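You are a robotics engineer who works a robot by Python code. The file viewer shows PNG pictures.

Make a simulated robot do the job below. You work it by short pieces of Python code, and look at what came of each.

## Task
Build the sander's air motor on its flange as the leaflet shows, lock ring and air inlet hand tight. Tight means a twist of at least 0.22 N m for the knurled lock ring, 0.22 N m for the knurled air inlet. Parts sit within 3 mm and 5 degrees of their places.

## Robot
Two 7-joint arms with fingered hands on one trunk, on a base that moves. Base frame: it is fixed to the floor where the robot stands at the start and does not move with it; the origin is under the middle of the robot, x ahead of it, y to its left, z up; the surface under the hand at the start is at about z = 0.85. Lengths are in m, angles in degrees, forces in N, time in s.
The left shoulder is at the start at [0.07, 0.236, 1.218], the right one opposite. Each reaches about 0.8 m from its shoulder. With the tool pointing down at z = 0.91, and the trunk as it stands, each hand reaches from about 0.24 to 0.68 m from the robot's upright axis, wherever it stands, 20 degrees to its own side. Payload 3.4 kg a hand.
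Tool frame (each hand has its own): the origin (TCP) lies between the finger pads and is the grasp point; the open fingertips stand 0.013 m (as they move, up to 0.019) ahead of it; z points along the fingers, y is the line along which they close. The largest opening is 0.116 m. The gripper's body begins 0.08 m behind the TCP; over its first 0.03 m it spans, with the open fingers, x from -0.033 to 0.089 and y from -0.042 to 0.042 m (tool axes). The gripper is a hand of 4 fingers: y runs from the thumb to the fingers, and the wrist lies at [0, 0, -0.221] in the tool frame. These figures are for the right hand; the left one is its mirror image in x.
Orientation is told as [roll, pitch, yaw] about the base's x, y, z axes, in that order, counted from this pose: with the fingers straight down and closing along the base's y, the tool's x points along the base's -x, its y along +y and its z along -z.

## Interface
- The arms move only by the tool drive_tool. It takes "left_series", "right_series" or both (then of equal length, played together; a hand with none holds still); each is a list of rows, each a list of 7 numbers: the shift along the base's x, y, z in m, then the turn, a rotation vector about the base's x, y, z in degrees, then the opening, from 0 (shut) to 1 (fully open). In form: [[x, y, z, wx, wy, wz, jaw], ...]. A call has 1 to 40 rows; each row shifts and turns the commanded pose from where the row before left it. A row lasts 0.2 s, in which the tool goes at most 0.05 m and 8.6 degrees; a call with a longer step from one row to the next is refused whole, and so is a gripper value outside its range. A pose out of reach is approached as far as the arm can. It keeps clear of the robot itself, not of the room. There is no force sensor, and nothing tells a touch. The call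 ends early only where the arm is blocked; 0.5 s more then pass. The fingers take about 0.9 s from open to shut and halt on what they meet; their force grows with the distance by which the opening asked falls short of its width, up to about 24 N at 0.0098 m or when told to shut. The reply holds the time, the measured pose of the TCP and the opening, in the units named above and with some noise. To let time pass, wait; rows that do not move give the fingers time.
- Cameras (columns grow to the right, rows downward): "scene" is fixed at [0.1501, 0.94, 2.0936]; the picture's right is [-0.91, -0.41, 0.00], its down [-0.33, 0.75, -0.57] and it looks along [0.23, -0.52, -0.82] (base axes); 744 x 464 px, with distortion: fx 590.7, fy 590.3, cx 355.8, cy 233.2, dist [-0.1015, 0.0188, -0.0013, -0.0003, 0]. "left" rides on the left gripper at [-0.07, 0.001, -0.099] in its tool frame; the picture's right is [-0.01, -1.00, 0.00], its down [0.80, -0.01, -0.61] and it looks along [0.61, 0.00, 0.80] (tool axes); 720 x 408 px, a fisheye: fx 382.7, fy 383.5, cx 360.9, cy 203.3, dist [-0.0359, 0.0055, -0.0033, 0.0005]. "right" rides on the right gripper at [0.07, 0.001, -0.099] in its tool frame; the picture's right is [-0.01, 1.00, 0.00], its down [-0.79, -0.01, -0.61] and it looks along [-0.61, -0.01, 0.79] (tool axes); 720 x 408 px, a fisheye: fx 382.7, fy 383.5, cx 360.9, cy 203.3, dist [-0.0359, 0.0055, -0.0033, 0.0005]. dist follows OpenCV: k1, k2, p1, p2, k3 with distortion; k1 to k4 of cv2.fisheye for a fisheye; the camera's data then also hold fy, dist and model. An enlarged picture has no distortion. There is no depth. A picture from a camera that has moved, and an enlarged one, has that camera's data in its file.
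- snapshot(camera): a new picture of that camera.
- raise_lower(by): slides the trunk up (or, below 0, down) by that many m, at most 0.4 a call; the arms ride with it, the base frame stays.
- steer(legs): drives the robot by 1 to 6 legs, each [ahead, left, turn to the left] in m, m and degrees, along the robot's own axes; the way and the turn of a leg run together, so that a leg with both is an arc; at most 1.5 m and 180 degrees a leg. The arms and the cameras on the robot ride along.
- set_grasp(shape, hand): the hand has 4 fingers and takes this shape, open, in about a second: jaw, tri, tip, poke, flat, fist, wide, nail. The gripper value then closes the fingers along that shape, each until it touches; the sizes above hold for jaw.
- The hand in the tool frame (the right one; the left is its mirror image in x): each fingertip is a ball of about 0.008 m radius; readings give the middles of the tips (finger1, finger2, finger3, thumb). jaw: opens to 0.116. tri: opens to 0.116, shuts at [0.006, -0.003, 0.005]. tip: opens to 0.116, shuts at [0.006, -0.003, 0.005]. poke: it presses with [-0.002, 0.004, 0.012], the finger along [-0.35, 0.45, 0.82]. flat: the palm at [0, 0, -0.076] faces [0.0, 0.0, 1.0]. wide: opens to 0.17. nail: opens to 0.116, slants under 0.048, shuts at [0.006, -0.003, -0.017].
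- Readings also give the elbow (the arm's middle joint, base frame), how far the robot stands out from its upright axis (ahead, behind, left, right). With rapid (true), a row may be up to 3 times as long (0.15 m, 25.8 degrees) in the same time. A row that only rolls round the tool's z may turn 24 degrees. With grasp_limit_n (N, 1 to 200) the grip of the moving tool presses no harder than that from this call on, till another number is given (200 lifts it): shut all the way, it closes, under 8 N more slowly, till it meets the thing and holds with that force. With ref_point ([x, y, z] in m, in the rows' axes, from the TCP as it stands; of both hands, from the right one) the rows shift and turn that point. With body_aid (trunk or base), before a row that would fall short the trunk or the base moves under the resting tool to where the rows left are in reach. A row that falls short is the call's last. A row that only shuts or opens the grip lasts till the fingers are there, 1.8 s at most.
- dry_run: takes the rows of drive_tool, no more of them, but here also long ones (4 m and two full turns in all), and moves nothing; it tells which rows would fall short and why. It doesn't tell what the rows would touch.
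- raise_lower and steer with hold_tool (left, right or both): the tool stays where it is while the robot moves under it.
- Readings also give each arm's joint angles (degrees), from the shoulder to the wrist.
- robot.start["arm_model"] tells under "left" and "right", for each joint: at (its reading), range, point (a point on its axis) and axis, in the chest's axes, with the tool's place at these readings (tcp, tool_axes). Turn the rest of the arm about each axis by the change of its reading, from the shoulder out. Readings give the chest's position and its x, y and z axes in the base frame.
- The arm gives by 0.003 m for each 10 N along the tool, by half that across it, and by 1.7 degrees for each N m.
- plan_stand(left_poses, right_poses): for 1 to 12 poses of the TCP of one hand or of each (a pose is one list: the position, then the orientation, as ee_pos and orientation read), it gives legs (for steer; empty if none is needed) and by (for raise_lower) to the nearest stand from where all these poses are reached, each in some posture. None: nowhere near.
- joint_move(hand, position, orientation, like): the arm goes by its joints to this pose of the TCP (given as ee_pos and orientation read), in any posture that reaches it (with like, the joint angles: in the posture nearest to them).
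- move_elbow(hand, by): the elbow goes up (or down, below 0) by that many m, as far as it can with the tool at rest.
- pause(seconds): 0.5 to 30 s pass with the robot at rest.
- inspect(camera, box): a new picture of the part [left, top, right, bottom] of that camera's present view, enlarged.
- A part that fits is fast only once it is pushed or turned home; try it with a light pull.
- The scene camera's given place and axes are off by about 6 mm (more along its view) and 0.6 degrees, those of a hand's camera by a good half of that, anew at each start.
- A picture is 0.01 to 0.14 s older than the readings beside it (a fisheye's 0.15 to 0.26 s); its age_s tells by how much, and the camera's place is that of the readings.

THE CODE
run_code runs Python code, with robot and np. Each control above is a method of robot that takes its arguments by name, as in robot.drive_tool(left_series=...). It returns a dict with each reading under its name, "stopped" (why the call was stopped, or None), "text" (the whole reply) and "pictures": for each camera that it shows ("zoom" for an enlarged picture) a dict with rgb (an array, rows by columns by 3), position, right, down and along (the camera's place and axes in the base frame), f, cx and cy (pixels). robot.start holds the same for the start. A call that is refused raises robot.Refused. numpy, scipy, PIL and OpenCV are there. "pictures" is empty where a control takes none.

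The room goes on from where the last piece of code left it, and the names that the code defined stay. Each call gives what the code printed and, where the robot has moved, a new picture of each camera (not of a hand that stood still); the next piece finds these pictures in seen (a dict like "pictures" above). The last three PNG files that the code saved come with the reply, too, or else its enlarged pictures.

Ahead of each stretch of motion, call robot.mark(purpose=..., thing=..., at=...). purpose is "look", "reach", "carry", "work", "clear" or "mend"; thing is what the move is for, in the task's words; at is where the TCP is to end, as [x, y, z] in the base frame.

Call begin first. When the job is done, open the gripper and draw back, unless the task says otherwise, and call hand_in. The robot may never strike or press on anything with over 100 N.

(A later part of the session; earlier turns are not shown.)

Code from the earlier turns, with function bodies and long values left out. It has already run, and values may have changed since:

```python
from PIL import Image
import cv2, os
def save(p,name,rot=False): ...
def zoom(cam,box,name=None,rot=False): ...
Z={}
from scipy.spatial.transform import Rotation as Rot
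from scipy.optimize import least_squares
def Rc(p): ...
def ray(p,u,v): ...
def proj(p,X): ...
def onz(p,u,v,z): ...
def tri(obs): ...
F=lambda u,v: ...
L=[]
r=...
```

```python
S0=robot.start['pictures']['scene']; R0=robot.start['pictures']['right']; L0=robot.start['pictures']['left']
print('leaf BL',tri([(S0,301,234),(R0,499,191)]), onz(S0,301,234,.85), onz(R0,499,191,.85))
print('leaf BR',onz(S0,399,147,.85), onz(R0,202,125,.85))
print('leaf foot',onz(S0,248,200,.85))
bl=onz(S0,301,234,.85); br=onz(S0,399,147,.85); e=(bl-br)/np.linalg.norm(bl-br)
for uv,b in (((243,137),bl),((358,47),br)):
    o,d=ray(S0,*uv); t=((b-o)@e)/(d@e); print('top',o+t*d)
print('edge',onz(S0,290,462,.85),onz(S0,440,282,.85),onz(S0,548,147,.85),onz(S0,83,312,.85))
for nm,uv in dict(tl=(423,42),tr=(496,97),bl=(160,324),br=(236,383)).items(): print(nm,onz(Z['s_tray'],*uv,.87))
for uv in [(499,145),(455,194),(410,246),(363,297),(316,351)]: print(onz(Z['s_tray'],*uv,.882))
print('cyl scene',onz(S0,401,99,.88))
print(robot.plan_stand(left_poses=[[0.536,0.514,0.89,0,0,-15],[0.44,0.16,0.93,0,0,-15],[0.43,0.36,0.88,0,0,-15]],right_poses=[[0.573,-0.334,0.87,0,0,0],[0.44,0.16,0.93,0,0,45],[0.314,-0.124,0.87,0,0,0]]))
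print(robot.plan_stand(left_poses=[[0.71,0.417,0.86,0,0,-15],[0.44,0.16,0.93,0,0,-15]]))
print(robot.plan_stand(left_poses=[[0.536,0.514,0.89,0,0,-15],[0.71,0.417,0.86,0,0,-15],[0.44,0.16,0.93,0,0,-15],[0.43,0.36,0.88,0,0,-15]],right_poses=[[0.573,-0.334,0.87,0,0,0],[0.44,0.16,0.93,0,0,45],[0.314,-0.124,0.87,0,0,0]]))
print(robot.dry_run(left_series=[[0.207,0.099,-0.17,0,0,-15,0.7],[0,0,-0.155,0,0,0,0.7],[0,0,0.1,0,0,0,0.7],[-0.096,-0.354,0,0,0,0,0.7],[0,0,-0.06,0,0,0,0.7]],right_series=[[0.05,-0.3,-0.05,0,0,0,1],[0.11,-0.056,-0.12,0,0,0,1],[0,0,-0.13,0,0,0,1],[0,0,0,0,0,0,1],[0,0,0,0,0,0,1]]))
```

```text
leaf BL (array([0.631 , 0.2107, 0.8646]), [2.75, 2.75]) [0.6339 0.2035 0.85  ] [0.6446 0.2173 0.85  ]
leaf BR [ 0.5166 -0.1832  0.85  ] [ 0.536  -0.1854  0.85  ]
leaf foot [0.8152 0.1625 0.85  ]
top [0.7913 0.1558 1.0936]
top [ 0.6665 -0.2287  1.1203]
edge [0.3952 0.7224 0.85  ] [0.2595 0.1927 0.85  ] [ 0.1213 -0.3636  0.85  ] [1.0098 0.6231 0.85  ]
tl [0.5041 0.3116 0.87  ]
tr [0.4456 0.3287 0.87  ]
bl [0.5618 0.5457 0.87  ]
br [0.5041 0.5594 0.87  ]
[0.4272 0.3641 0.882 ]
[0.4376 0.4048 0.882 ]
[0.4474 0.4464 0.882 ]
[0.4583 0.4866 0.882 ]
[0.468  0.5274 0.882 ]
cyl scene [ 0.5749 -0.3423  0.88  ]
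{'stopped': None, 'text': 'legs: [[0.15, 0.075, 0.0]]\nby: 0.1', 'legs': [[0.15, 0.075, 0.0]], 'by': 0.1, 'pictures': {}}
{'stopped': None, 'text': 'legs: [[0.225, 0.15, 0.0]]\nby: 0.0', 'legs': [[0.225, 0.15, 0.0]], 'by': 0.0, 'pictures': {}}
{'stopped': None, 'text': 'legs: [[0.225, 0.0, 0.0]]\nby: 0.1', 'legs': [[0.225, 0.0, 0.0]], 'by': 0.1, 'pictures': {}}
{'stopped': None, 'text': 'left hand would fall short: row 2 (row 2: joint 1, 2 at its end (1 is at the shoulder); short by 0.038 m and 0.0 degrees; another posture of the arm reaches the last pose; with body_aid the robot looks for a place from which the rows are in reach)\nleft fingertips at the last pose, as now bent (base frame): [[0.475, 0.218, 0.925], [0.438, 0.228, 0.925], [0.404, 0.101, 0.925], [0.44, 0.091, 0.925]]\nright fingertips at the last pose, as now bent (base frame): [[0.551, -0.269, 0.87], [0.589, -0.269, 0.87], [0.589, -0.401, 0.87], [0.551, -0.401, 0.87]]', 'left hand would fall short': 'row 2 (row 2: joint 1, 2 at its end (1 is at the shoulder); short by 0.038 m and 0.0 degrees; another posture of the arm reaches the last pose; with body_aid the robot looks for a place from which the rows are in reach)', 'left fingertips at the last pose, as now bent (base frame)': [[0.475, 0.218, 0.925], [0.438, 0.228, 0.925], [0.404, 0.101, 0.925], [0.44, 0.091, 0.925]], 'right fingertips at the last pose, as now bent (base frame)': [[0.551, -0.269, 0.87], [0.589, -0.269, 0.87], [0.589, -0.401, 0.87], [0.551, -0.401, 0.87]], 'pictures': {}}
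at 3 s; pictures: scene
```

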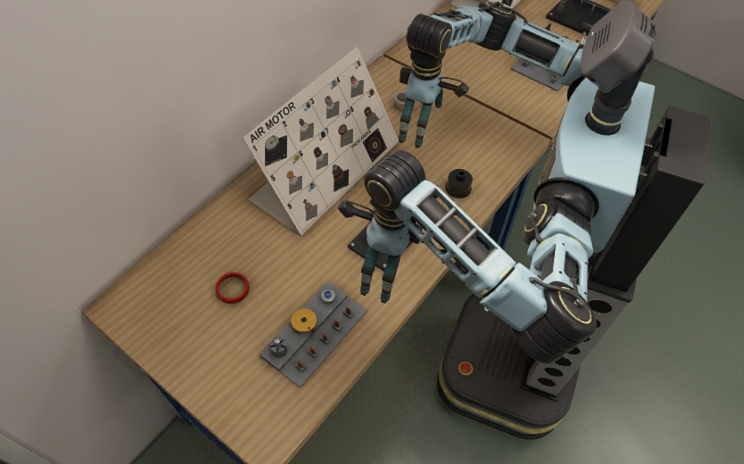

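```python
AM=robot.start['arm_model']
def fk(hand,q,full=False):
    m=AM[hand]; R=np.eye(3); t=np.zeros(3); pts=[];axs=[]
    for i in range(7):
        a=np.array(m['axis'][i],float); a/=np.linalg.norm(a); p=np.array(m['point'][i])
        pts.append(R@p+t); axs.append(R@a)
        Ri=Rot.from_rotvec(a*np.radians(q[i]-m['at'][i])).as_matrix(); ti=p-Ri@p
        t=R@ti+t; R=R@Ri
    T=np.array(m['tool_axes']).T
    pos=R@np.array(m['tcp'])+t
    if full: return pos,R@T,np.array(pts),np.array(axs)
    return pos,R@T
RD=np.diag([-1.,1,-1])
def Rori(o): return Rot.from_euler('xyz',o,degrees=True).as_matrix()@RD
def ik(hand,pos,R,q0,w=0.002):
    rg=np.array(AM[hand]['range']); 
    def f(q):
        p,Rq=fk(hand,q)
        return np.r_[(p-pos)*1000,np.degrees(Rot.from_matrix(Rq@R.T).as_rotvec())*3,w*(q-q0)]
    s=least_squares(f,np.clip(q0,rg[:,0]+.1,rg[:,1]-.1),bounds=(rg[:,0],rg[:,1]),max_nfev=60)
    return s.x,np.linalg.norm(s.fun[:6])
ch=np.array([0.0023,0.0021,1.2185])
rng=np.random.default_rng(0)
for tgt in ([0.536,0.514,0.89],[0.44,0.16,0.93]):
  print(tgt)
  for k in range(12):
    rg=np.array(AM['left']['range']); q0=rng.uniform(rg[:,0],rg[:,1]) if k else np.array(AM['left']['at'])
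    q,e=ik('left',np.array(tgt)-ch,Rori([0,0,-15]),q0)
    print(q.round(0),round(e,1),(fk('left',q,True)[2][3]+ch).round(3))
zoom('scene',[420,0,744,460],'z1.png')
zoom('left',[400,0,720,408],'z2.png')
```

```text
[0.536, 0.514, 0.89]
[  57.   49.  -45.   46. -117.   89. -116.] 0.0 [0.243 0.431 1.132]
[  98.   48. -139.   46.  126.  -65.   62.] 0.0 [0.266 0.429 1.225]
[  99.   17.  144.   46. -141.  -61.   30.] 0.0 [0.326 0.333 1.239]
[  86.    7.  110.   46. -101.  -74.   22.] 0.0 [0.336 0.298 1.192]
[-61. 147. -21.  77.  45.  30. 172.] 74.9 [0.278 0.394 1.306]
[  94.   12.  128.   46. -122.  -66.   25.] 0.0 [0.333 0.314 1.221]
[  75.    6.   87.   46.  104.   83. -157.] 0.0 [0.331 0.292 1.153]
[  58.   50.  -47.   46. -116.   88. -116.] 0.0 [0.243 0.432 1.134]
[  78.   34. -147.    2. -164. -114. -172.] 469.2 [0.295 0.375 1.146]
[  49.   28.   12.   46.    9. -100.   48.] 0.0 [0.269 0.37  1.084]
[  81.    6.   98.   46.   92.   79. -158.] 0.0 [0.335 0.293 1.172]
[  69.   54.  -72.   46.  -99.   82. -114.] 0.0 [0.244 0.441 1.16 ]
[0.44, 0.16, 0.93]
[-62. 147.  43. 109. -74.  56. -44.] 0.0 [0.29  0.369 1.316]
[170.  66. 147. 142. 164.  10.  32.] 169.8 [0.11  0.493 1.309]
[-66. 144.  49. 109. -78.  60. -43.] 0.0 [0.29  0.381 1.298]
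[170.  66. 147. 142. 164.  10.  32.] 169.8 [0.11  0.493 1.309]
[ 170.   76.  147.  144.    5.  -21. -172.] 164.9 [0.102 0.506 1.264]
[ 78. -12.  58.   2. 119. 110. -94.] 120.0 [0.339 0.202 1.176]
[  69.  -23.  147.    2.  164. -105.  101.] 186.9 [0.302 0.144 1.104]
[ 127.   22. -147.  127.   72.  -43. -172.] 70.5 [0.29  0.326 1.357]
[ 113.   37. -129.  109.  101.  -61.  137.] 0.0 [0.29  0.384 1.293]
[  69.   46.  -77.  109. -105.   92.  -44.] 0.0 [0.269 0.412 1.149]
[ 115.  -23.  147.   84.   61.   73. -144.] 87.9 [0.314 0.144 1.305]
[  79.  -12.  146.    2. -149. -109.   86.] 120.0 [0.331 0.195 1.145]
at 3 s; pictures: z1.png, z2.png
```

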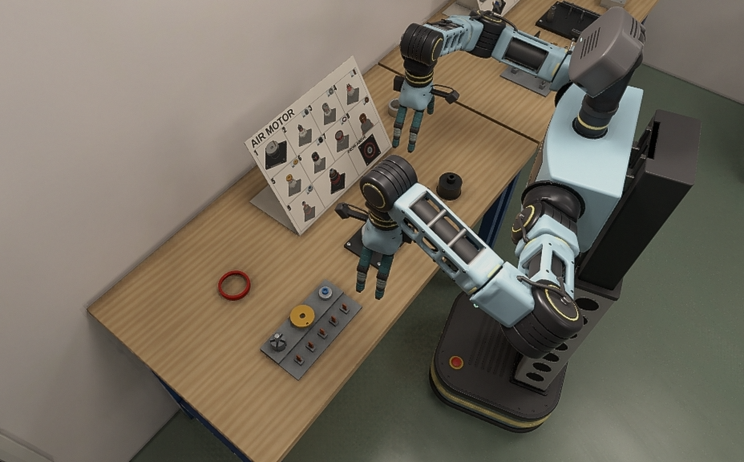

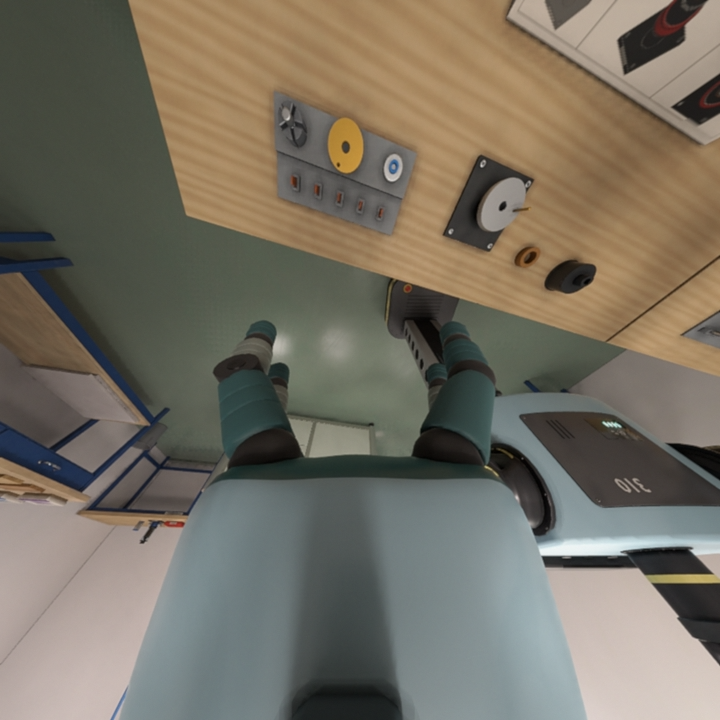

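```python
q0=np.array(r['left_joint angles'])
q1,e=ik('left',np.array([0.536,0.514,1.03])-ch,Rori([0,0,-15]),np.array([75,48,-75,55,-100,88,-110.]),w=0.01)
print(q1.round(1),e)
for s in np.linspace(0,1,9):
    p,R,pts,_=fk('left',q0+(q1-q0)*s,True); print((p+ch).round(3),R[:,2].round(2),(pts[3]+ch).round(3))
# cylinder
pc=Z['r_cyl']
c=onz(pc,*F(373,312),0.88); h=onz(pc,*F(317,381),0.88); print(c,h,np.linalg.norm(h-c),np.degrees(np.arctan2(*(h-c)[1::-1])))
for uv in [(207,258),(540,372),(290,183),(445,443)]: print(np.linalg.norm(onz(pc,*F(*uv),0.88)-c))
pf=Z['r_fl']; c=onz(pf,*F(335,265),0.91); h=onz(pf,*F(432,294),0.91); print(c,h,np.linalg.norm(h-c),np.degrees(np.arctan2(*(h-c)[1::-1])))
for uv in [(173,310),(494,235),(375,114),(290,435)]: print(np.linalg.norm(onz(pf,*F(*uv),0.91)-c))
```

```text
[  84.4   57.4  -72.3   52.1 -100.4   98.5 -111.5] 0.00040033993948297713
[0.326 0.414 1.218] [ 0.  0. -1.] [0.049 0.486 1.333]
[0.348 0.452 1.2  ] [ 0.07 -0.1  -0.99] [0.054 0.499 1.299]
[0.371 0.483 1.172] [ 0.11 -0.18 -0.98] [0.066 0.507 1.267]
[0.396 0.504 1.137] [ 0.13 -0.24 -0.96] [0.087 0.51  1.239]
[0.423 0.514 1.101] [ 0.12 -0.26 -0.96] [0.114 0.508 1.217]
[0.452 0.516 1.068] [ 0.1  -0.26 -0.96] [0.144 0.5   1.203]
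[0.481 0.513 1.042] [ 0.06 -0.21 -0.98] [0.177 0.488 1.197]
[0.509 0.511 1.028] [ 0.03 -0.13 -0.99] [0.21  0.472 1.2  ]
[0.536 0.514 1.03 ] [ 0.  0. -1.] [0.24  0.452 1.212]
[ 0.5735 -0.3342  0.88  ] [ 0.559  -0.3168  0.88  ] 0.022696939813377014 129.9247819525991
0.028786101881142057
0.02804619916566185
0.029249834975843752
0.027458756900669425
[0.4503 0.1595 0.91  ] [0.4438 0.1366 0.91  ] 0.02384423379852649 -105.74883496423205
0.034869582502508295
0.03517708669870319
0.034966033943177544
0.03495165072000237
at 3 s; pictures: none, as the robot has not moved
```

```python
ST={}
LOG=[]
def upd(r):
    for k,v in r.items():
        if k not in ('pictures','text'): ST[k]=v
    if r.get('stopped'): print('STOPPED',r['stopped'])
    return r
def show(h):
    print(h,ST[h+'_ee_pos'],ST[h+'_orientation'],'gap',ST[h+'_finger_gap'],'q',ST[h+'_joint angles'],'t',ST['time'])
    print('   tips',ST[h+'_fingertips'],'chest',ST['chest position'])
upd(r)
V={}
def view(name,cam,box,rot=False,png=None):
    p=zoom(cam,box,png,rot); p=dict(p); p['cam']=cam; p['st']=dict(ST); p['name']=name; V[name]=p; return p
for k,v in Z.items():
    v['cam']={'r':'right','l':'left','s':'scene'}[k[0]]; v['st']={a:b for a,b in robot.start.items() if a not in('pictures','arm_model','text')}; v['name']=k; V[k]=v
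robot.mark(purpose='reach',thing='rotor',at=[0.536,0.514,0.89])
r=upd(robot.joint_move(hand='left',position=[0.536,0.514,1.02],orientation=[0,0,-15],like=[80,52,-72,52,-100,96,-111]))
print(r['text'])
```

```text
time: 5.9
left_ee_pos: [0.5365, 0.5133, 1.0198]
left_orientation: [0.0, 0.0, -15.2]
left_finger_gap: 0.1159
left_shape: jaw
left_fingertips: [[-0.0185, 0.0659, 0.0043], [0.0188, 0.0656, 0.005], [0.0188, -0.0665, 0.0054], [-0.0192, -0.0661, 0.0052]]
left_joint angles: [83.1, 58.7, -71.0, 54.7, -100.7, 98.2, -110.5]
left_elbow: [0.2364, 0.4544, 1.2038]
right_ee_pos: [0.4103, 0.0224, 1.1747]
right_orientation: [-0.1, 0.1, 0.1]
right_finger_gap: 0.1158
right_shape: jaw
right_fingertips: [[0.0187, 0.0668, 0.0054], [-0.0184, 0.0658, 0.0048], [-0.0191, -0.0663, 0.0054], [0.019, -0.0668, 0.0054]]
right_joint angles: [97.7, 7.4, -65.7, 86.0, 96.6, -115.6, -8.2]
right_elbow: [0.3385, -0.243, 1.2636]
trunk travel left (down, up): [-0.725, 0.215]
robot x, y, heading: [-0.0009, -0.0018, 0.1]
stands out: [0.631, 0.263, 0.594, 0.31]
chest position: [0.0027, 0.0018, 1.2146]
chest axes: [[1.0, 0.0, -0.003], [0.0, 1.0, -0.0017], [0.003, 0.0017, 1.0]]
at 6 s; pictures: scene, left
```

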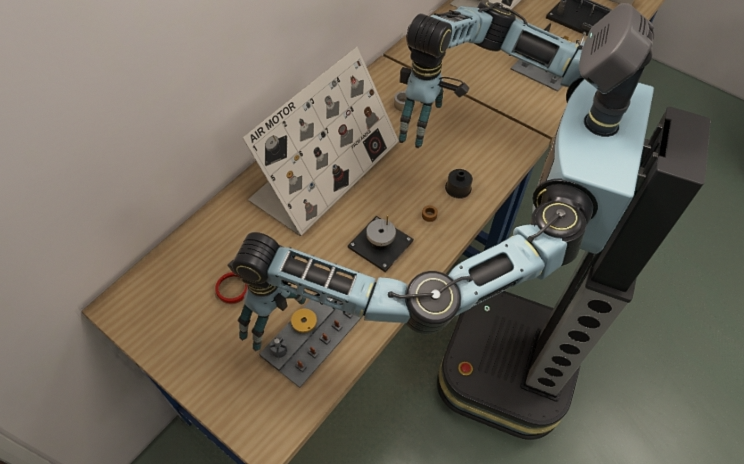

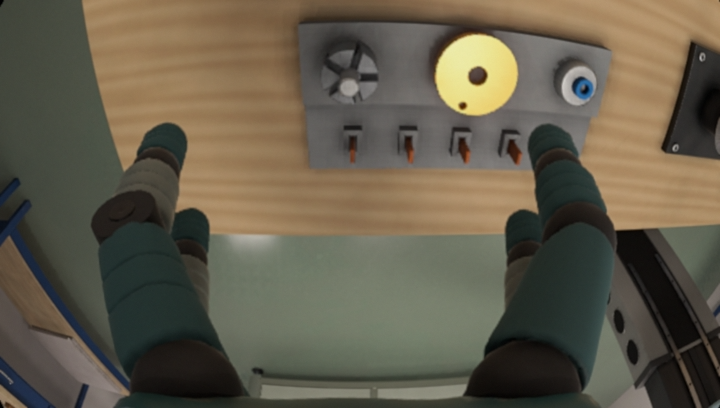

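```python
view('A_rot','left',[315,35,385,105],png='z1.png')
view('A_pl','left',[425,25,530,125],png='z2.png')
view('A_v','left',[335,100,425,180],png='z3.png')
view('A_v2','left',[440,100,530,180]); view('A_in','left',[545,50,615,120]); view('A_all','left',[290,10,620,180])
view('A_full','left',[130,100,600,270])
p=V['A_rot']; print(p['position'],p['along'],p['right'],p['f'])
```

```text
[0.6055 0.4969 1.1177] [-0.5841  0.1528 -0.7972] [-0.2526 -0.9676 -0.0003] 2685.9
at 6 s; pictures: z1.png, z2.png, z3.png
```

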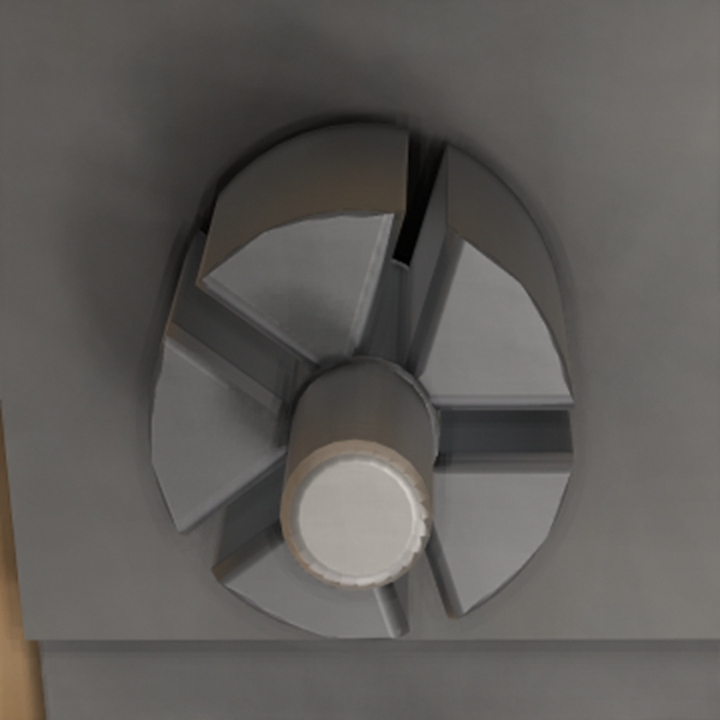

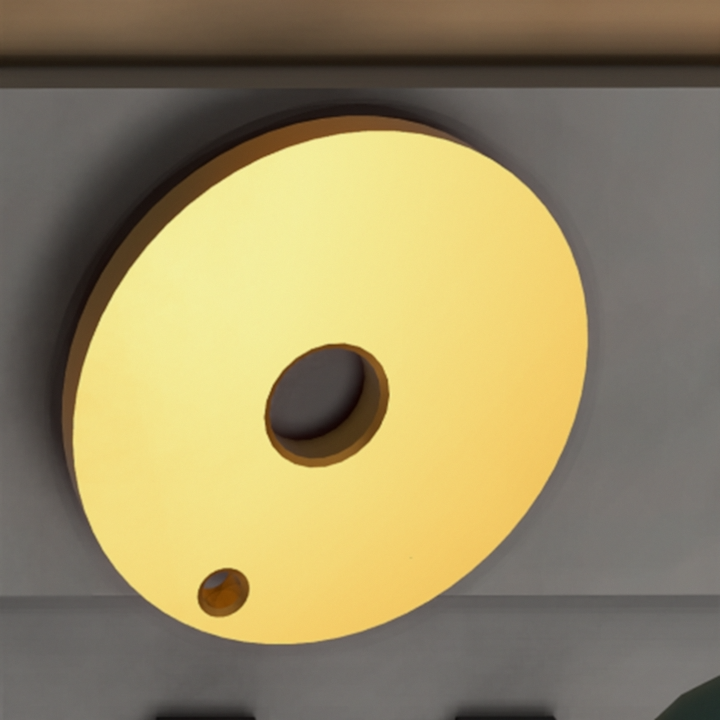

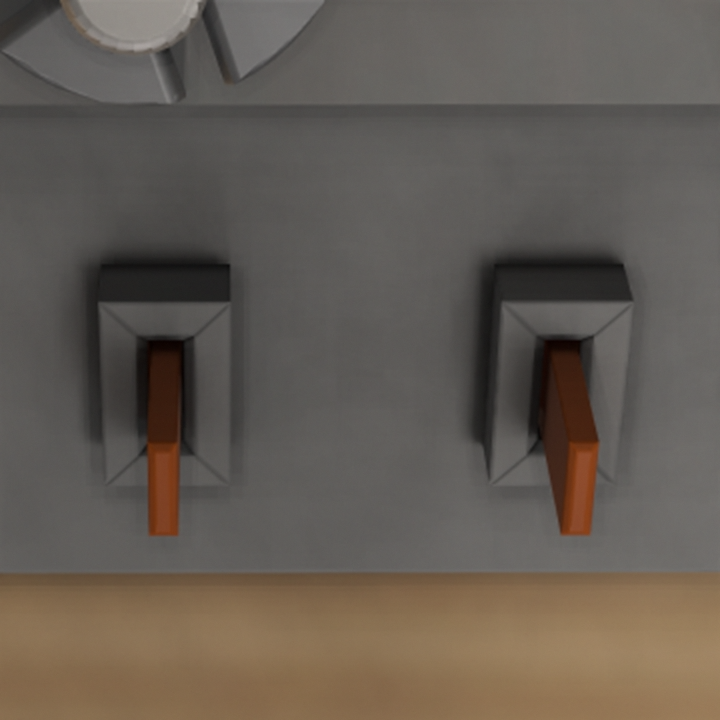

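```python
view('S_fl','scene',[325,205,435,275],png='z1.png')
view('S_sl','scene',[395,160,495,225],png='z2.png')
save(V['A_in'],'z3.png')
view('R_fl','right',[450,25,535,110])
```

```text
at 6 s; pictures: z1.png, z2.png, z3.png
```

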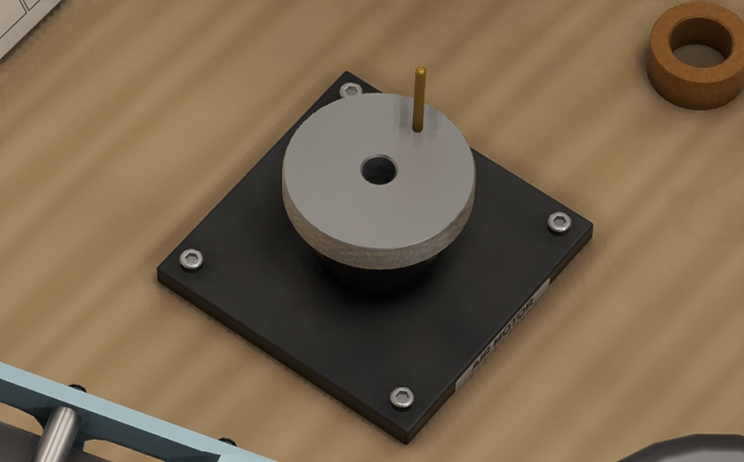

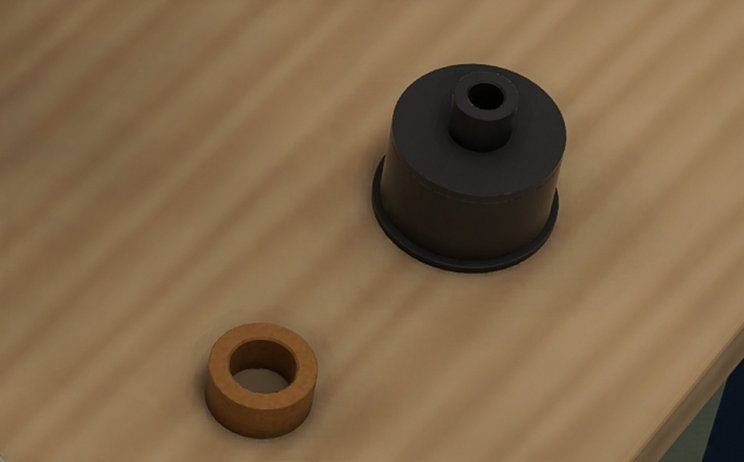

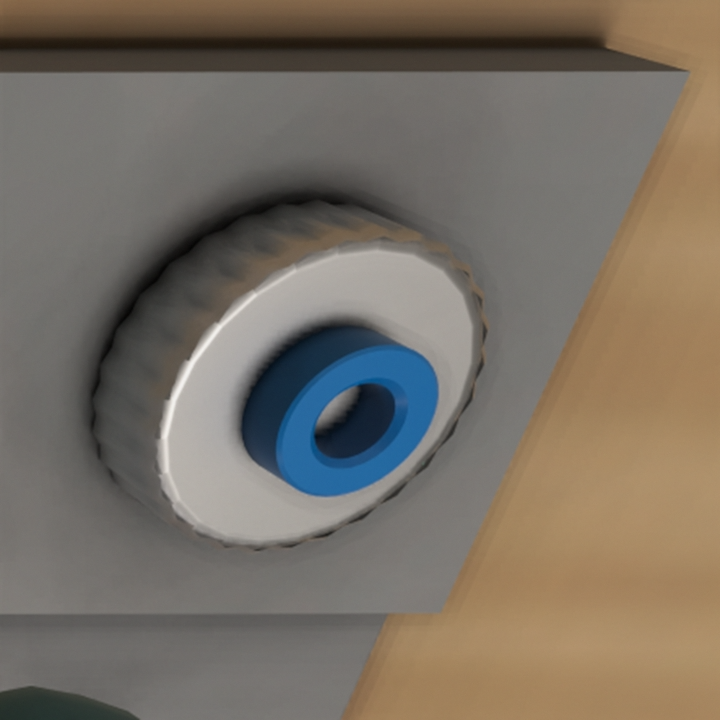

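```python
CMD={'left':dict(p=np.array([0.536,0.514,1.02]),o=np.array([0,0,-15.]),j=1.0),'right':dict(p=np.array([0.4103,0.0223,1.1747]),o=np.array([0,0,0.]),j=1.0)}
def plan(h,wps,n=None,step=0.035,astep=7.0,smooth=True):
    # wps: list of (pos, ori or None, jaw or None); returns absolute samples [x,y,z,r,p,y,j]
    c=CMD[h]; P=[np.r_[c['p'],c['o'],c['j']]]
    for w in wps:
        w=list(w)+[None]*(3-len(w)); last=P[-1]
        o=last[3:6] if w[1] is None else (np.array([last[3],last[4],w[1]]) if np.isscalar(w[1]) else np.array(w[1],float))
        P.append(np.r_[last[:3] if w[0] is None else w[0],o,last[6] if w[2] is None else w[2]])
    P=np.array(P,float)
    if smooth and len(P)>2:   # round the corners
        D=[P[0]]
        for i in range(1,len(P)-1):
            la=np.linalg.norm(P[i,:3]-P[i-1,:3]); lb=np.linalg.norm(P[i+1,:3]-P[i,:3])
            rr=min(0.5*la,0.5*lb,0.06)
            a=P[i]+(P[i-1]-P[i])*(rr/la if la>1e-6 else 0); b=P[i]+(P[i+1]-P[i])*(rr/lb if lb>1e-6 else 0)
            for s in np.linspace(0,1,12): D.append((1-s)**2*a+2*s*(1-s)*P[i]+s*s*b)
        D.append(P[-1]); P=np.array(D)
    d=np.diff(P,axis=0)
    cost=np.maximum(np.linalg.norm(d[:,:3],axis=1)/step,np.linalg.norm(d[:,3:6],axis=1)/astep)+1e-6
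    S=np.r_[0,np.cumsum(cost)]
    need=max(1,int(np.ceil(S[-1]+(1.0 if S[-1]>1.5 else 0)-1e-3)))
    if n is None: n=need
    n=max(n,need)
    w=np.ones(n)
    if n>=3: w[0]=0.55; w[-1]=0.45
    s=np.cumsum(w)/w.sum()*S[-1]
    return np.stack([np.interp(s,S,P[:,k]) for k in range(7)],1)
def torows(h,A):
    c=CMD[h]; prev=np.r_[c['p'],c['o'],c['j']]; rows=[]
    for a in A:
        w=Rot.from_matrix(Rori(a[3:6])@Rori(prev[3:6]).T).as_rotvec()
        rows.append([float(x) for x in np.r_[a[:3]-prev[:3],np.degrees(w),np.clip(a[6],0,1)]]); prev=a
    return rows
def play(left=None,right=None,dry=False,**kw):
    AA={'left':left,'right':right}; args={}
    n=max(len(a) for a in AA.values() if a is not None)
    for h,A in AA.items():
        if A is None: continue
        A=np.array(A)
        if len(A)<n: A=np.r_[A,np.repeat(A[-1:],n-len(A),0)]
        AA[h]=A; args[h+'_series']=torows(h,A)
    if dry:
        r=robot.dry_run(**args); print(r['text'].split('\n')[0][:600] if 'short' not in r['text'] else r['text']); return r
    r=upd(robot.drive_tool(**args,**kw))
    for h,A in AA.items():
        if A is not None:
            CMD[h]=dict(p=A[-1,:3].copy(),o=A[-1,3:6].copy(),j=A[-1,6]); show(h)
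            print('   cmd',CMD[h]['p'],CMD[h]['o'],'err mm',((np.array(ST[h+'_ee_pos'])-CMD[h]['p'])*1000).round(1))
    extra=[l for l in r['text'].split('\n') if not any(l.startswith(k) for k in ('time','left_','right_','trunk travel','robot x','stands','chest'))]
    if extra: print(extra)
    LOG.append(dict(ST))
    return r
print(onz(V['A_rot'],355,515,0.914),onz(V['A_rot'],355,515,0.91))
B=plan('right',[([0.47,-0.22,1.10],-28,0.9),([0.573,-0.336,1.0],-50,0.8)])
A=plan('left',[([0.536,0.514,0.945],-15,0.5)],n=len(B))
print(len(B)); play(A,B,dry=True)
```

```text
[0.5361 0.5221 0.914 ] [0.5348 0.5226 0.91  ]
14
every row is in reach
at 6 s; pictures: scene
```

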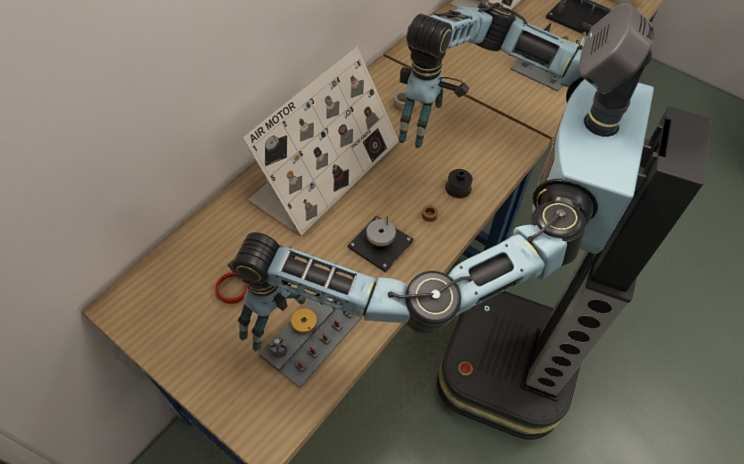

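```python
A=plan('left',[([0.535,0.520,0.94],-14.6,0.5)],n=len(B))
robot.mark(purpose='reach',thing='rotor (left hand) and cylinder (right hand)',at=[0.535,0.520,0.94])
r=play(A,B)
```

```text
left [0.535, 0.5201, 0.9399] [-0.1, 0.0, -14.7] gap 0.0576 q [73.8, 57.9, -72.1, 51.8, -99.1, 87.8, -111.8] t 9.2
   tips [[-0.0182, 0.0357, 0.0056], [0.0189, 0.0354, 0.005], [0.0191, -0.0358, 0.0048], [-0.0192, -0.0366, 0.0047]] chest [0.0038, -0.0001, 1.2185]
   cmd [0.535 0.52  0.94 ] [  0.    0.  -14.6] err mm [ 0.   0.1 -0.1]
right [0.5729, -0.338, 0.9989] [0.0, -0.1, -49.9] gap 0.0935 q [92.9, 47.6, -93.9, 68.4, 92.5, -89.0, -19.4] t 9.2
   tips [[0.0196, 0.0543, 0.0049], [-0.0192, 0.0549, 0.0046], [-0.0193, -0.0537, 0.0055], [0.0196, -0.0546, 0.0053]] chest [0.0038, -0.0001, 1.2185]
   cmd [ 0.573 -0.336  1.   ] [  0.   0. -50.] err mm [-0.1 -2.  -1.1]
["left joints allow a turn about the tool's z of: [60.0, -280.0]", "right joints allow a turn about the tool's z of: [190.0, -150.0]"]
at 9 s; pictures: scene, right, left
```

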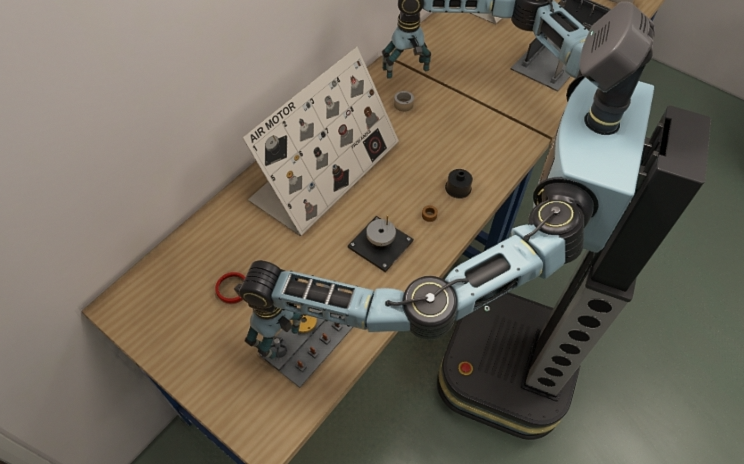

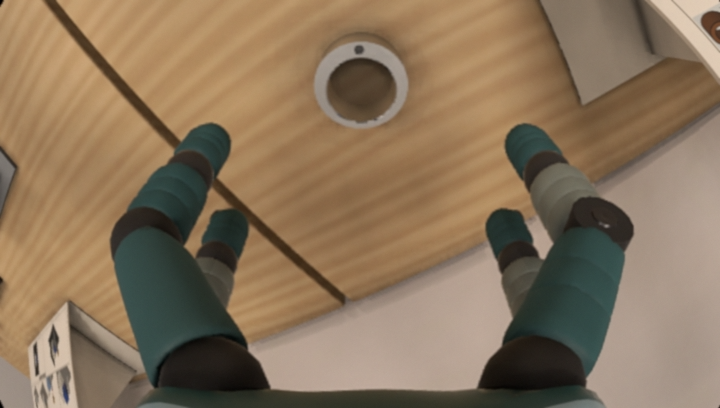

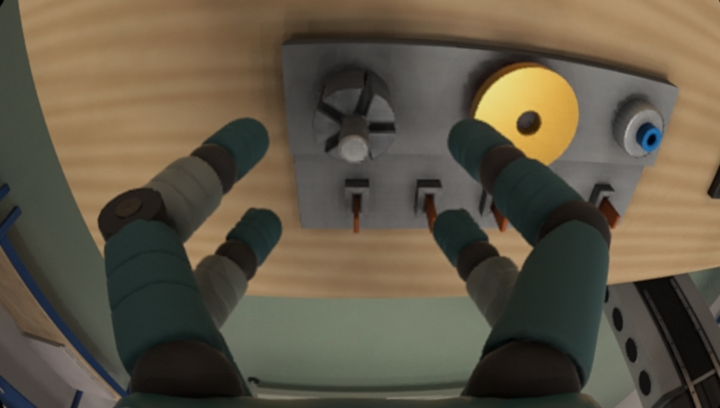

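```python
view('B_rot','left',[300,60,410,170],png='z1.png')
view('B_v','left',[335,160,450,245],png='z2.png')
view('B_cyl','right',[305,25,420,135],png='z3.png')
view('B_pl','left',[465,55,590,175]); view('B_in','left',[600,85,680,170]); view('B_all','left',[270,20,690,240])
view('B_tips','left',[190,100,540,280]); view('B_tipsR','right',[160,100,580,280]); view('S_cyl','scene',[360,70,450,126]);
for n in ('B_rot','B_cyl'):
    p=V[n]; h=p['cam']; R=Rori(p['st'][h+'_orientation']); print(n,R.T@(p['position']-np.array(p['st'][h+'_ee_pos'])))
for n in ('A_rot','l_h','r_fl','R_fl'):
    p=V[n]; h=p['cam']; R=Rori(p['st'][h+'_orientation']); print(n,R.T@(p['position']-np.array(p['st'][h+'_ee_pos'])),(R.T@Rc(p)).T.ravel())
```

```text
B_rot [-0.0699  0.0004 -0.0988]
B_cyl [ 0.0688  0.0022 -0.1017]
A_rot [-0.0709  0.0023 -0.0979] [-0.0099 -1.      0.0003  0.7971 -0.0081 -0.6038  0.6037 -0.0057  0.7972]
l_h [-0.0691  0.0001 -0.0981] [-0.0092 -1.      0.0007  0.796  -0.0078 -0.6052  0.6052 -0.005   0.796 ]
r_fl [ 0.0676  0.0009 -0.1005] [-0.011   0.9999 -0.0006 -0.7961 -0.0091 -0.6051 -0.6051 -0.0062  0.7961]
R_fl [ 0.0674  0.001  -0.1005] [-0.011   0.9999  0.0006 -0.7967 -0.0084 -0.6043 -0.6043 -0.0071  0.7967]
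at 9 s; pictures: z1.png, z2.png, z3.png
```

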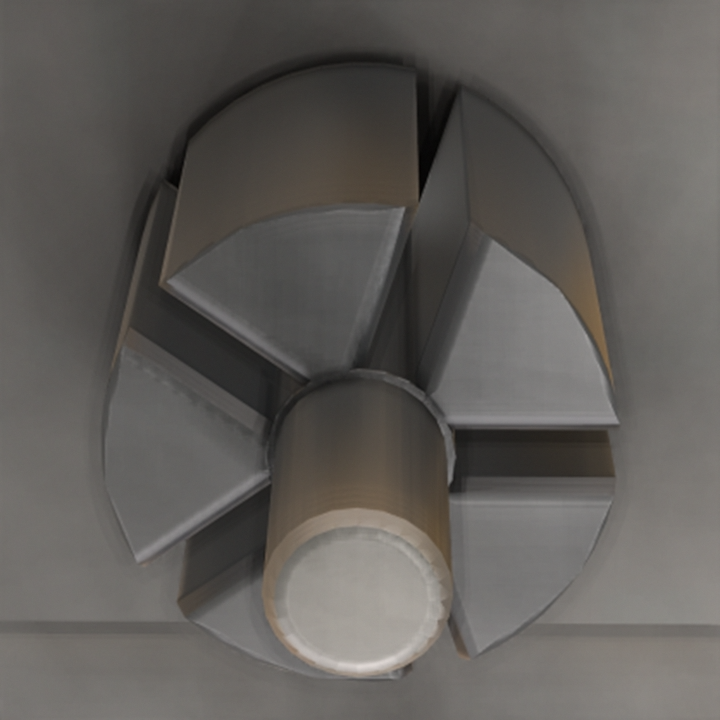

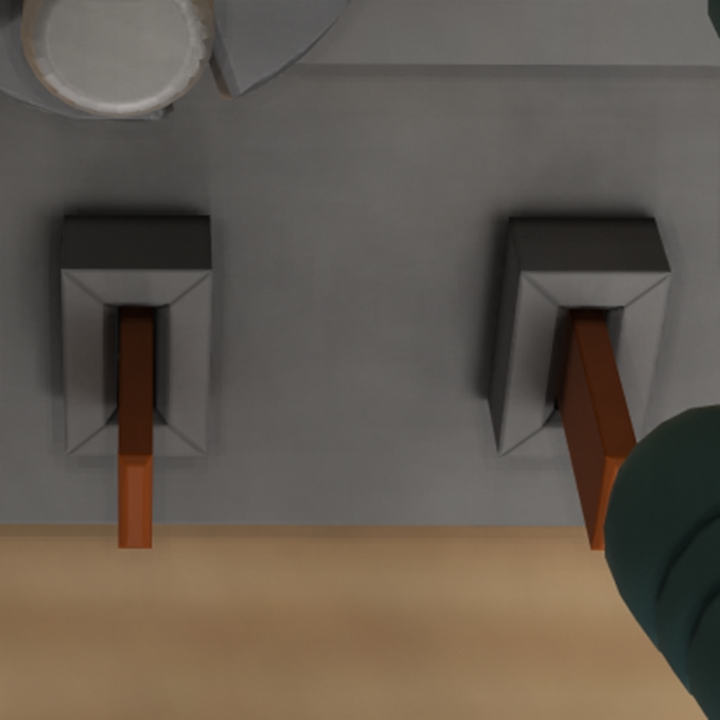

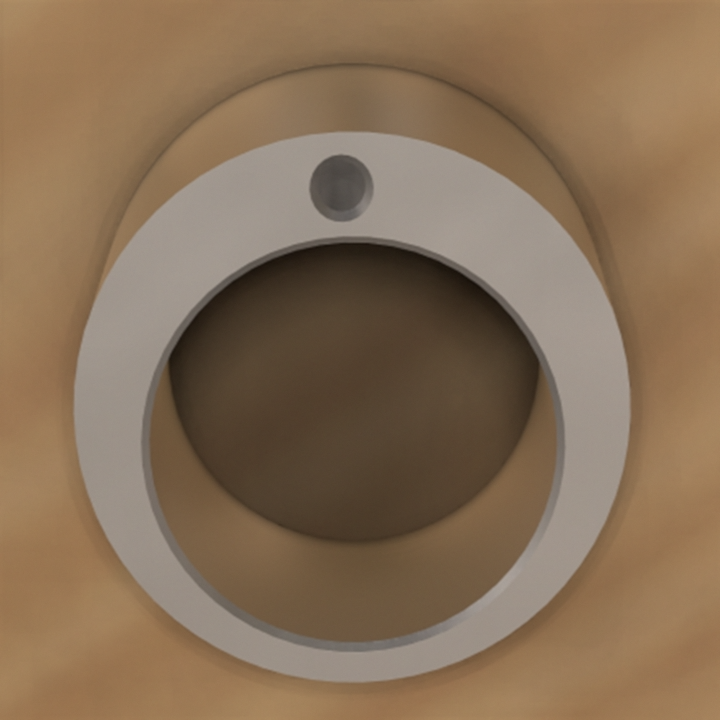

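```python
from scipy.ndimage import map_coordinates, gaussian_filter
def ell_pts(e,t):
    (cx,cy),(a,b),ang=e; c,s=np.cos(np.radians(ang)),np.sin(np.radians(ang))
    x=a/2*np.cos(t); y=b/2*np.sin(t); return np.stack([cx+c*x-s*y,cy+s*x+c*y],1)
def snap(p,pts,nrm,w=5,sig=1.2,minG=1.0):
    img=p['rgb'].astype(float); key=('g',sig)
    if key not in p: p[key]=np.stack([gaussian_filter(img[...,k],sig) for k in range(3)],-1)
    g=p[key]; s=np.arange(-w-1,w+1.01,0.25); out=[];G=[]
    for q,n in zip(pts,nrm):
        xy=q[None]+s[:,None]*n[None]
        if xy.min()<1 or xy[:,0].max()>g.shape[1]-2 or xy[:,1].max()>g.shape[0]-2: continue
        tg=np.array([-n[1],n[0]])
        pr=np.mean([np.stack([map_coordinates(g[...,k],[xy[:,1]+d*tg[1],xy[:,0]+d*tg[0]],order=1) for k in range(3)],1) for d in (-1.5,0,1.5)],0)
        d=np.linalg.norm(pr[4:]-pr[:-4],axis=1); ss=s[2:-2]
        i=int(np.argmax(d))
        if i<2 or i>len(d)-3 or d[i]<minG: continue
        a=d[i-2:i+3]; k=np.polyfit(ss[i-2:i+3]-ss[i],a,2); off=-k[1]/(2*k[0]) if k[0]<0 else 0
        out.append(q+(ss[i]+np.clip(off,-.5,.5))*n); G.append(d[i])
    return np.array(out)
def edge_ell(p,clicks,w=6,keep=None,n=120,it=3):
    e=cv2.fitEllipse(np.array(clicks,np.float32)); t=np.linspace(0,2*np.pi,n,endpoint=False)
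    for k in range(it):
        P=ell_pts(e,t); T=ell_pts(e,t+1e-3)-P; N=np.stack([T[:,1],-T[:,0]],1); N/=np.linalg.norm(N,axis=1)[:,None]
        m=np.ones(n,bool) if keep is None else np.array([keep(*q) for q in P])
        E=snap(p,P[m],N[m],w if k==0 else max(2,w/2))
        for j in range(3):
            e=cv2.fitEllipse(E.astype(np.float32)); D=ell_pts(e,np.linspace(0,2*np.pi,3000))
            d=np.linalg.norm(E[:,None]-D[None],axis=2).min(1); E=E[d<max(0.7,2.5*np.median(d))]
    return E,e
def circ3(c,r,t,R=None):
    X=np.stack([r*np.cos(t),r*np.sin(t),0*t],1)
    if R is not None: X=X@R.T
    return X+np.array(c)
def overlay(p,name,curves=(),pts=(),gain=1.0):
    im=np.ascontiguousarray(np.clip(p['rgb']*float(gain),0,255).astype(np.uint8))
    cols=[(0,255,0),(255,0,255),(0,255,255),(255,255,0),(255,80,80),(80,160,255)]
    for i,c in enumerate(curves):
        q=np.clip(proj(p,c),-3000,3000)
        cv2.polylines(im,[np.round(q*16).astype(np.int32)],False,cols[i%6],1,cv2.LINE_AA,4)
    for i,E in enumerate(pts):
        for q in np.atleast_2d(E): cv2.circle(im,(int(round(q[0]*16)),int(round(q[1]*16))),20,cols[(i+4)%6],-1,cv2.LINE_AA,4)
    Image.fromarray(im).save(name)
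TT=np.linspace(0,2*np.pi,121)
for nm,a,b in [('shaft top',(354,517),(357,599)),('c1',(203,283),(166,285)),('c2',(394,214),(404,208)),('c3',(573,404),(618,424)),('c4',(182,531),(139,562)),('c5',(458,618),(474,657)),('base',(408,129),(414,69)),('base2',(448,144),(462,87))]:
    print(nm,tri([(V['A_rot'],*a),(V['B_rot'],*b)]))
for nm,a,b in [('vane far',(163,534),(135,547)),('vane near',(163,445),(135,457)),('holder',(100,302),(62,268)),('holder',(230,302),(212,269)),('hbase',(102,265),(64,215)),('hbase',(229,265),(209,216)),('h2',(502,302),(522,270)),('h2',(632,302),(669,272))]:
    print(nm,tri([(V['A_v'],*a),(V['B_v'],*b)]))
save(V['B_pl'],'z1.png'); save(V['B_tips'],'z2.png'); save(V['B_in'],'z3.png')
```

```text
shaft top (array([0.5374, 0.5218, 0.918 ]), [0.11, 0.11])
c1 (array([0.5523, 0.5303, 0.9009]), [0.14, 0.14])
c2 (array([0.5535, 0.5147, 0.9009]), [0.26, 0.26])
c3 (array([0.5348, 0.5048, 0.8976]), [0.3, 0.3])
c4 (array([0.5334, 0.5384, 0.8989]), [0.18, 0.18])
c5 (array([0.5197, 0.5182, 0.8973]), [0.14, 0.14])
base (array([0.5533, 0.514 , 0.8741]), [0.28, 0.28])
base2 (array([0.5513, 0.511 , 0.874 ]), [0.28, 0.28])
vane far (array([0.4729, 0.5376, 0.8882]), [0.18, 0.18])
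vane near (array([0.4826, 0.535 , 0.8883]), [0.26, 0.26])
holder (array([0.49  , 0.5399, 0.8695]), [0.23, 0.23])
holder (array([0.4866, 0.5272, 0.8693]), [0.22, 0.22])
hbase (array([0.4903, 0.5399, 0.8615]), [0.23, 0.23])
hbase (array([0.4868, 0.5273, 0.8613]), [0.24, 0.24])
h2 (array([0.4789, 0.5007, 0.868 ]), [0.32, 0.32])
h2 (array([0.4754, 0.488 , 0.8678]), [0.43, 0.43])
at 9 s; pictures: z1.png, z2.png, z3.png
```

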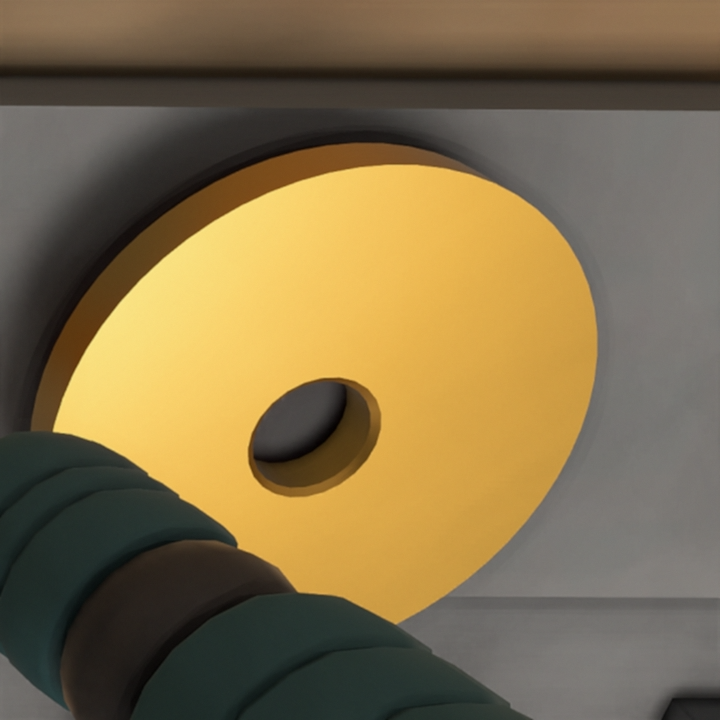

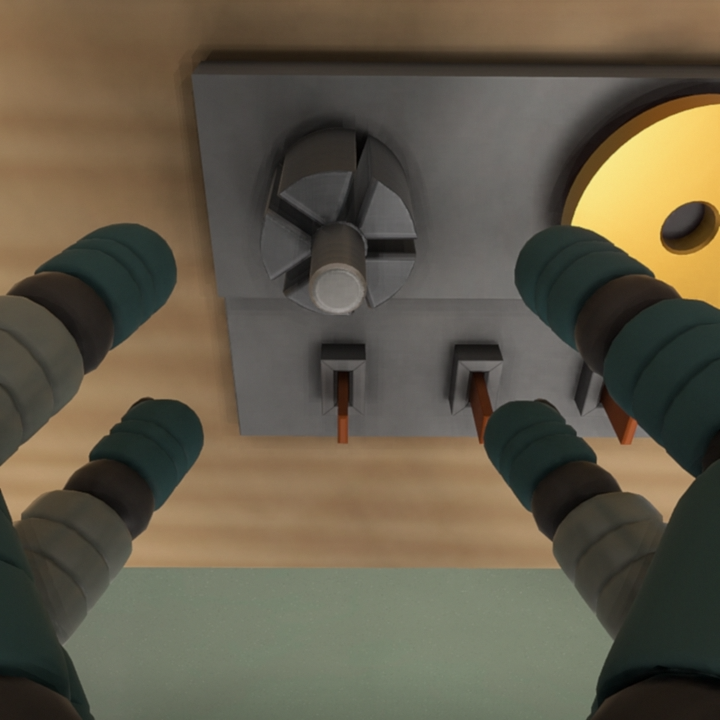

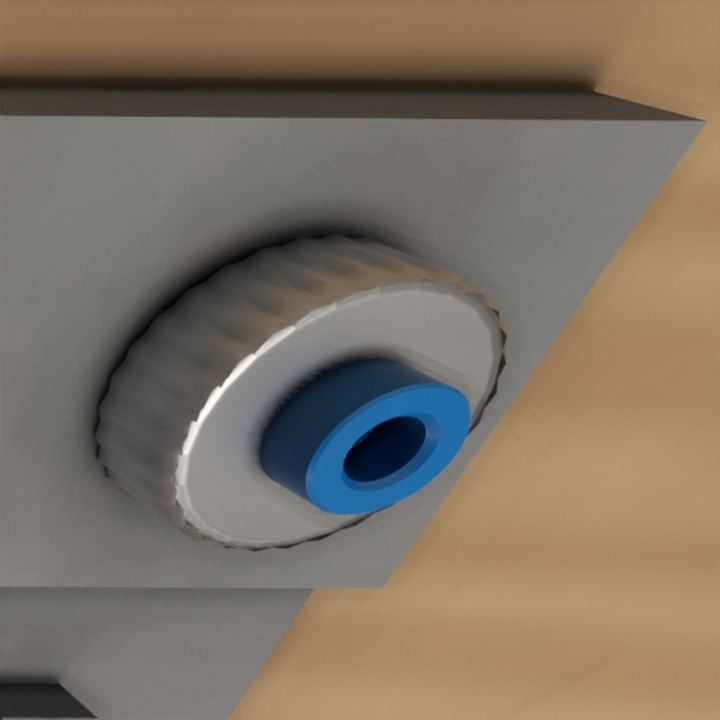

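```python
MR={'left':Rc(dict(right=[-0.0096,-1,0.0004],down=[0.7966,-0.008,-0.6045],along=[0.6045,-0.0055,0.7966])),
    'right':Rc(dict(right=[-0.011,0.9999,0],down=[-0.7964,-0.0087,-0.6047],along=[-0.6047,-0.0066,0.7964]))}
MP={'left':np.array([-0.07,0.001,-0.099]),'right':np.array([0.07,0.001,-0.099])}
def toolcam(p,dr=None,dt=None):
    h=p['cam']; R=MR[h]; t=MP[h]
    if dr is not None: R=R@Rot.from_rotvec(dr).as_matrix(); t=t+dt
    q={k:p[k] for k in p if k not in('position','right','down','along')}
    q.update(position=t,right=R[:,0],down=R[:,1],along=R[:,2]); return q
def sph(q,c,r):
    d=np.array(c)-q['position']; D=np.linalg.norm(d); d/=D
    a=np.cross(d,[0,1,0.1]); a/=np.linalg.norm(a); b=np.cross(d,a)
    rr=r*np.sqrt(1-(r/D)**2)
    return np.array(c)-d*r*r/D+rr*(np.outer(np.cos(TT),a)+np.outer(np.sin(TT),b))
view('B_t1','left',[195,105,305,275]); view('B_t2','left',[410,105,520,275])
for n,f in (('B_t1','z1.png'),('B_t2','z2.png'),('B_tipsR','z3.png')):
    p=V[n]; q=toolcam(p); overlay(q,f,[sph(q,c,0.008) for c in p['st'][p['cam']+'_fingertips']],gain=1.4)
```

```text
at 9 s; pictures: z1.png, z2.png, z3.png
```

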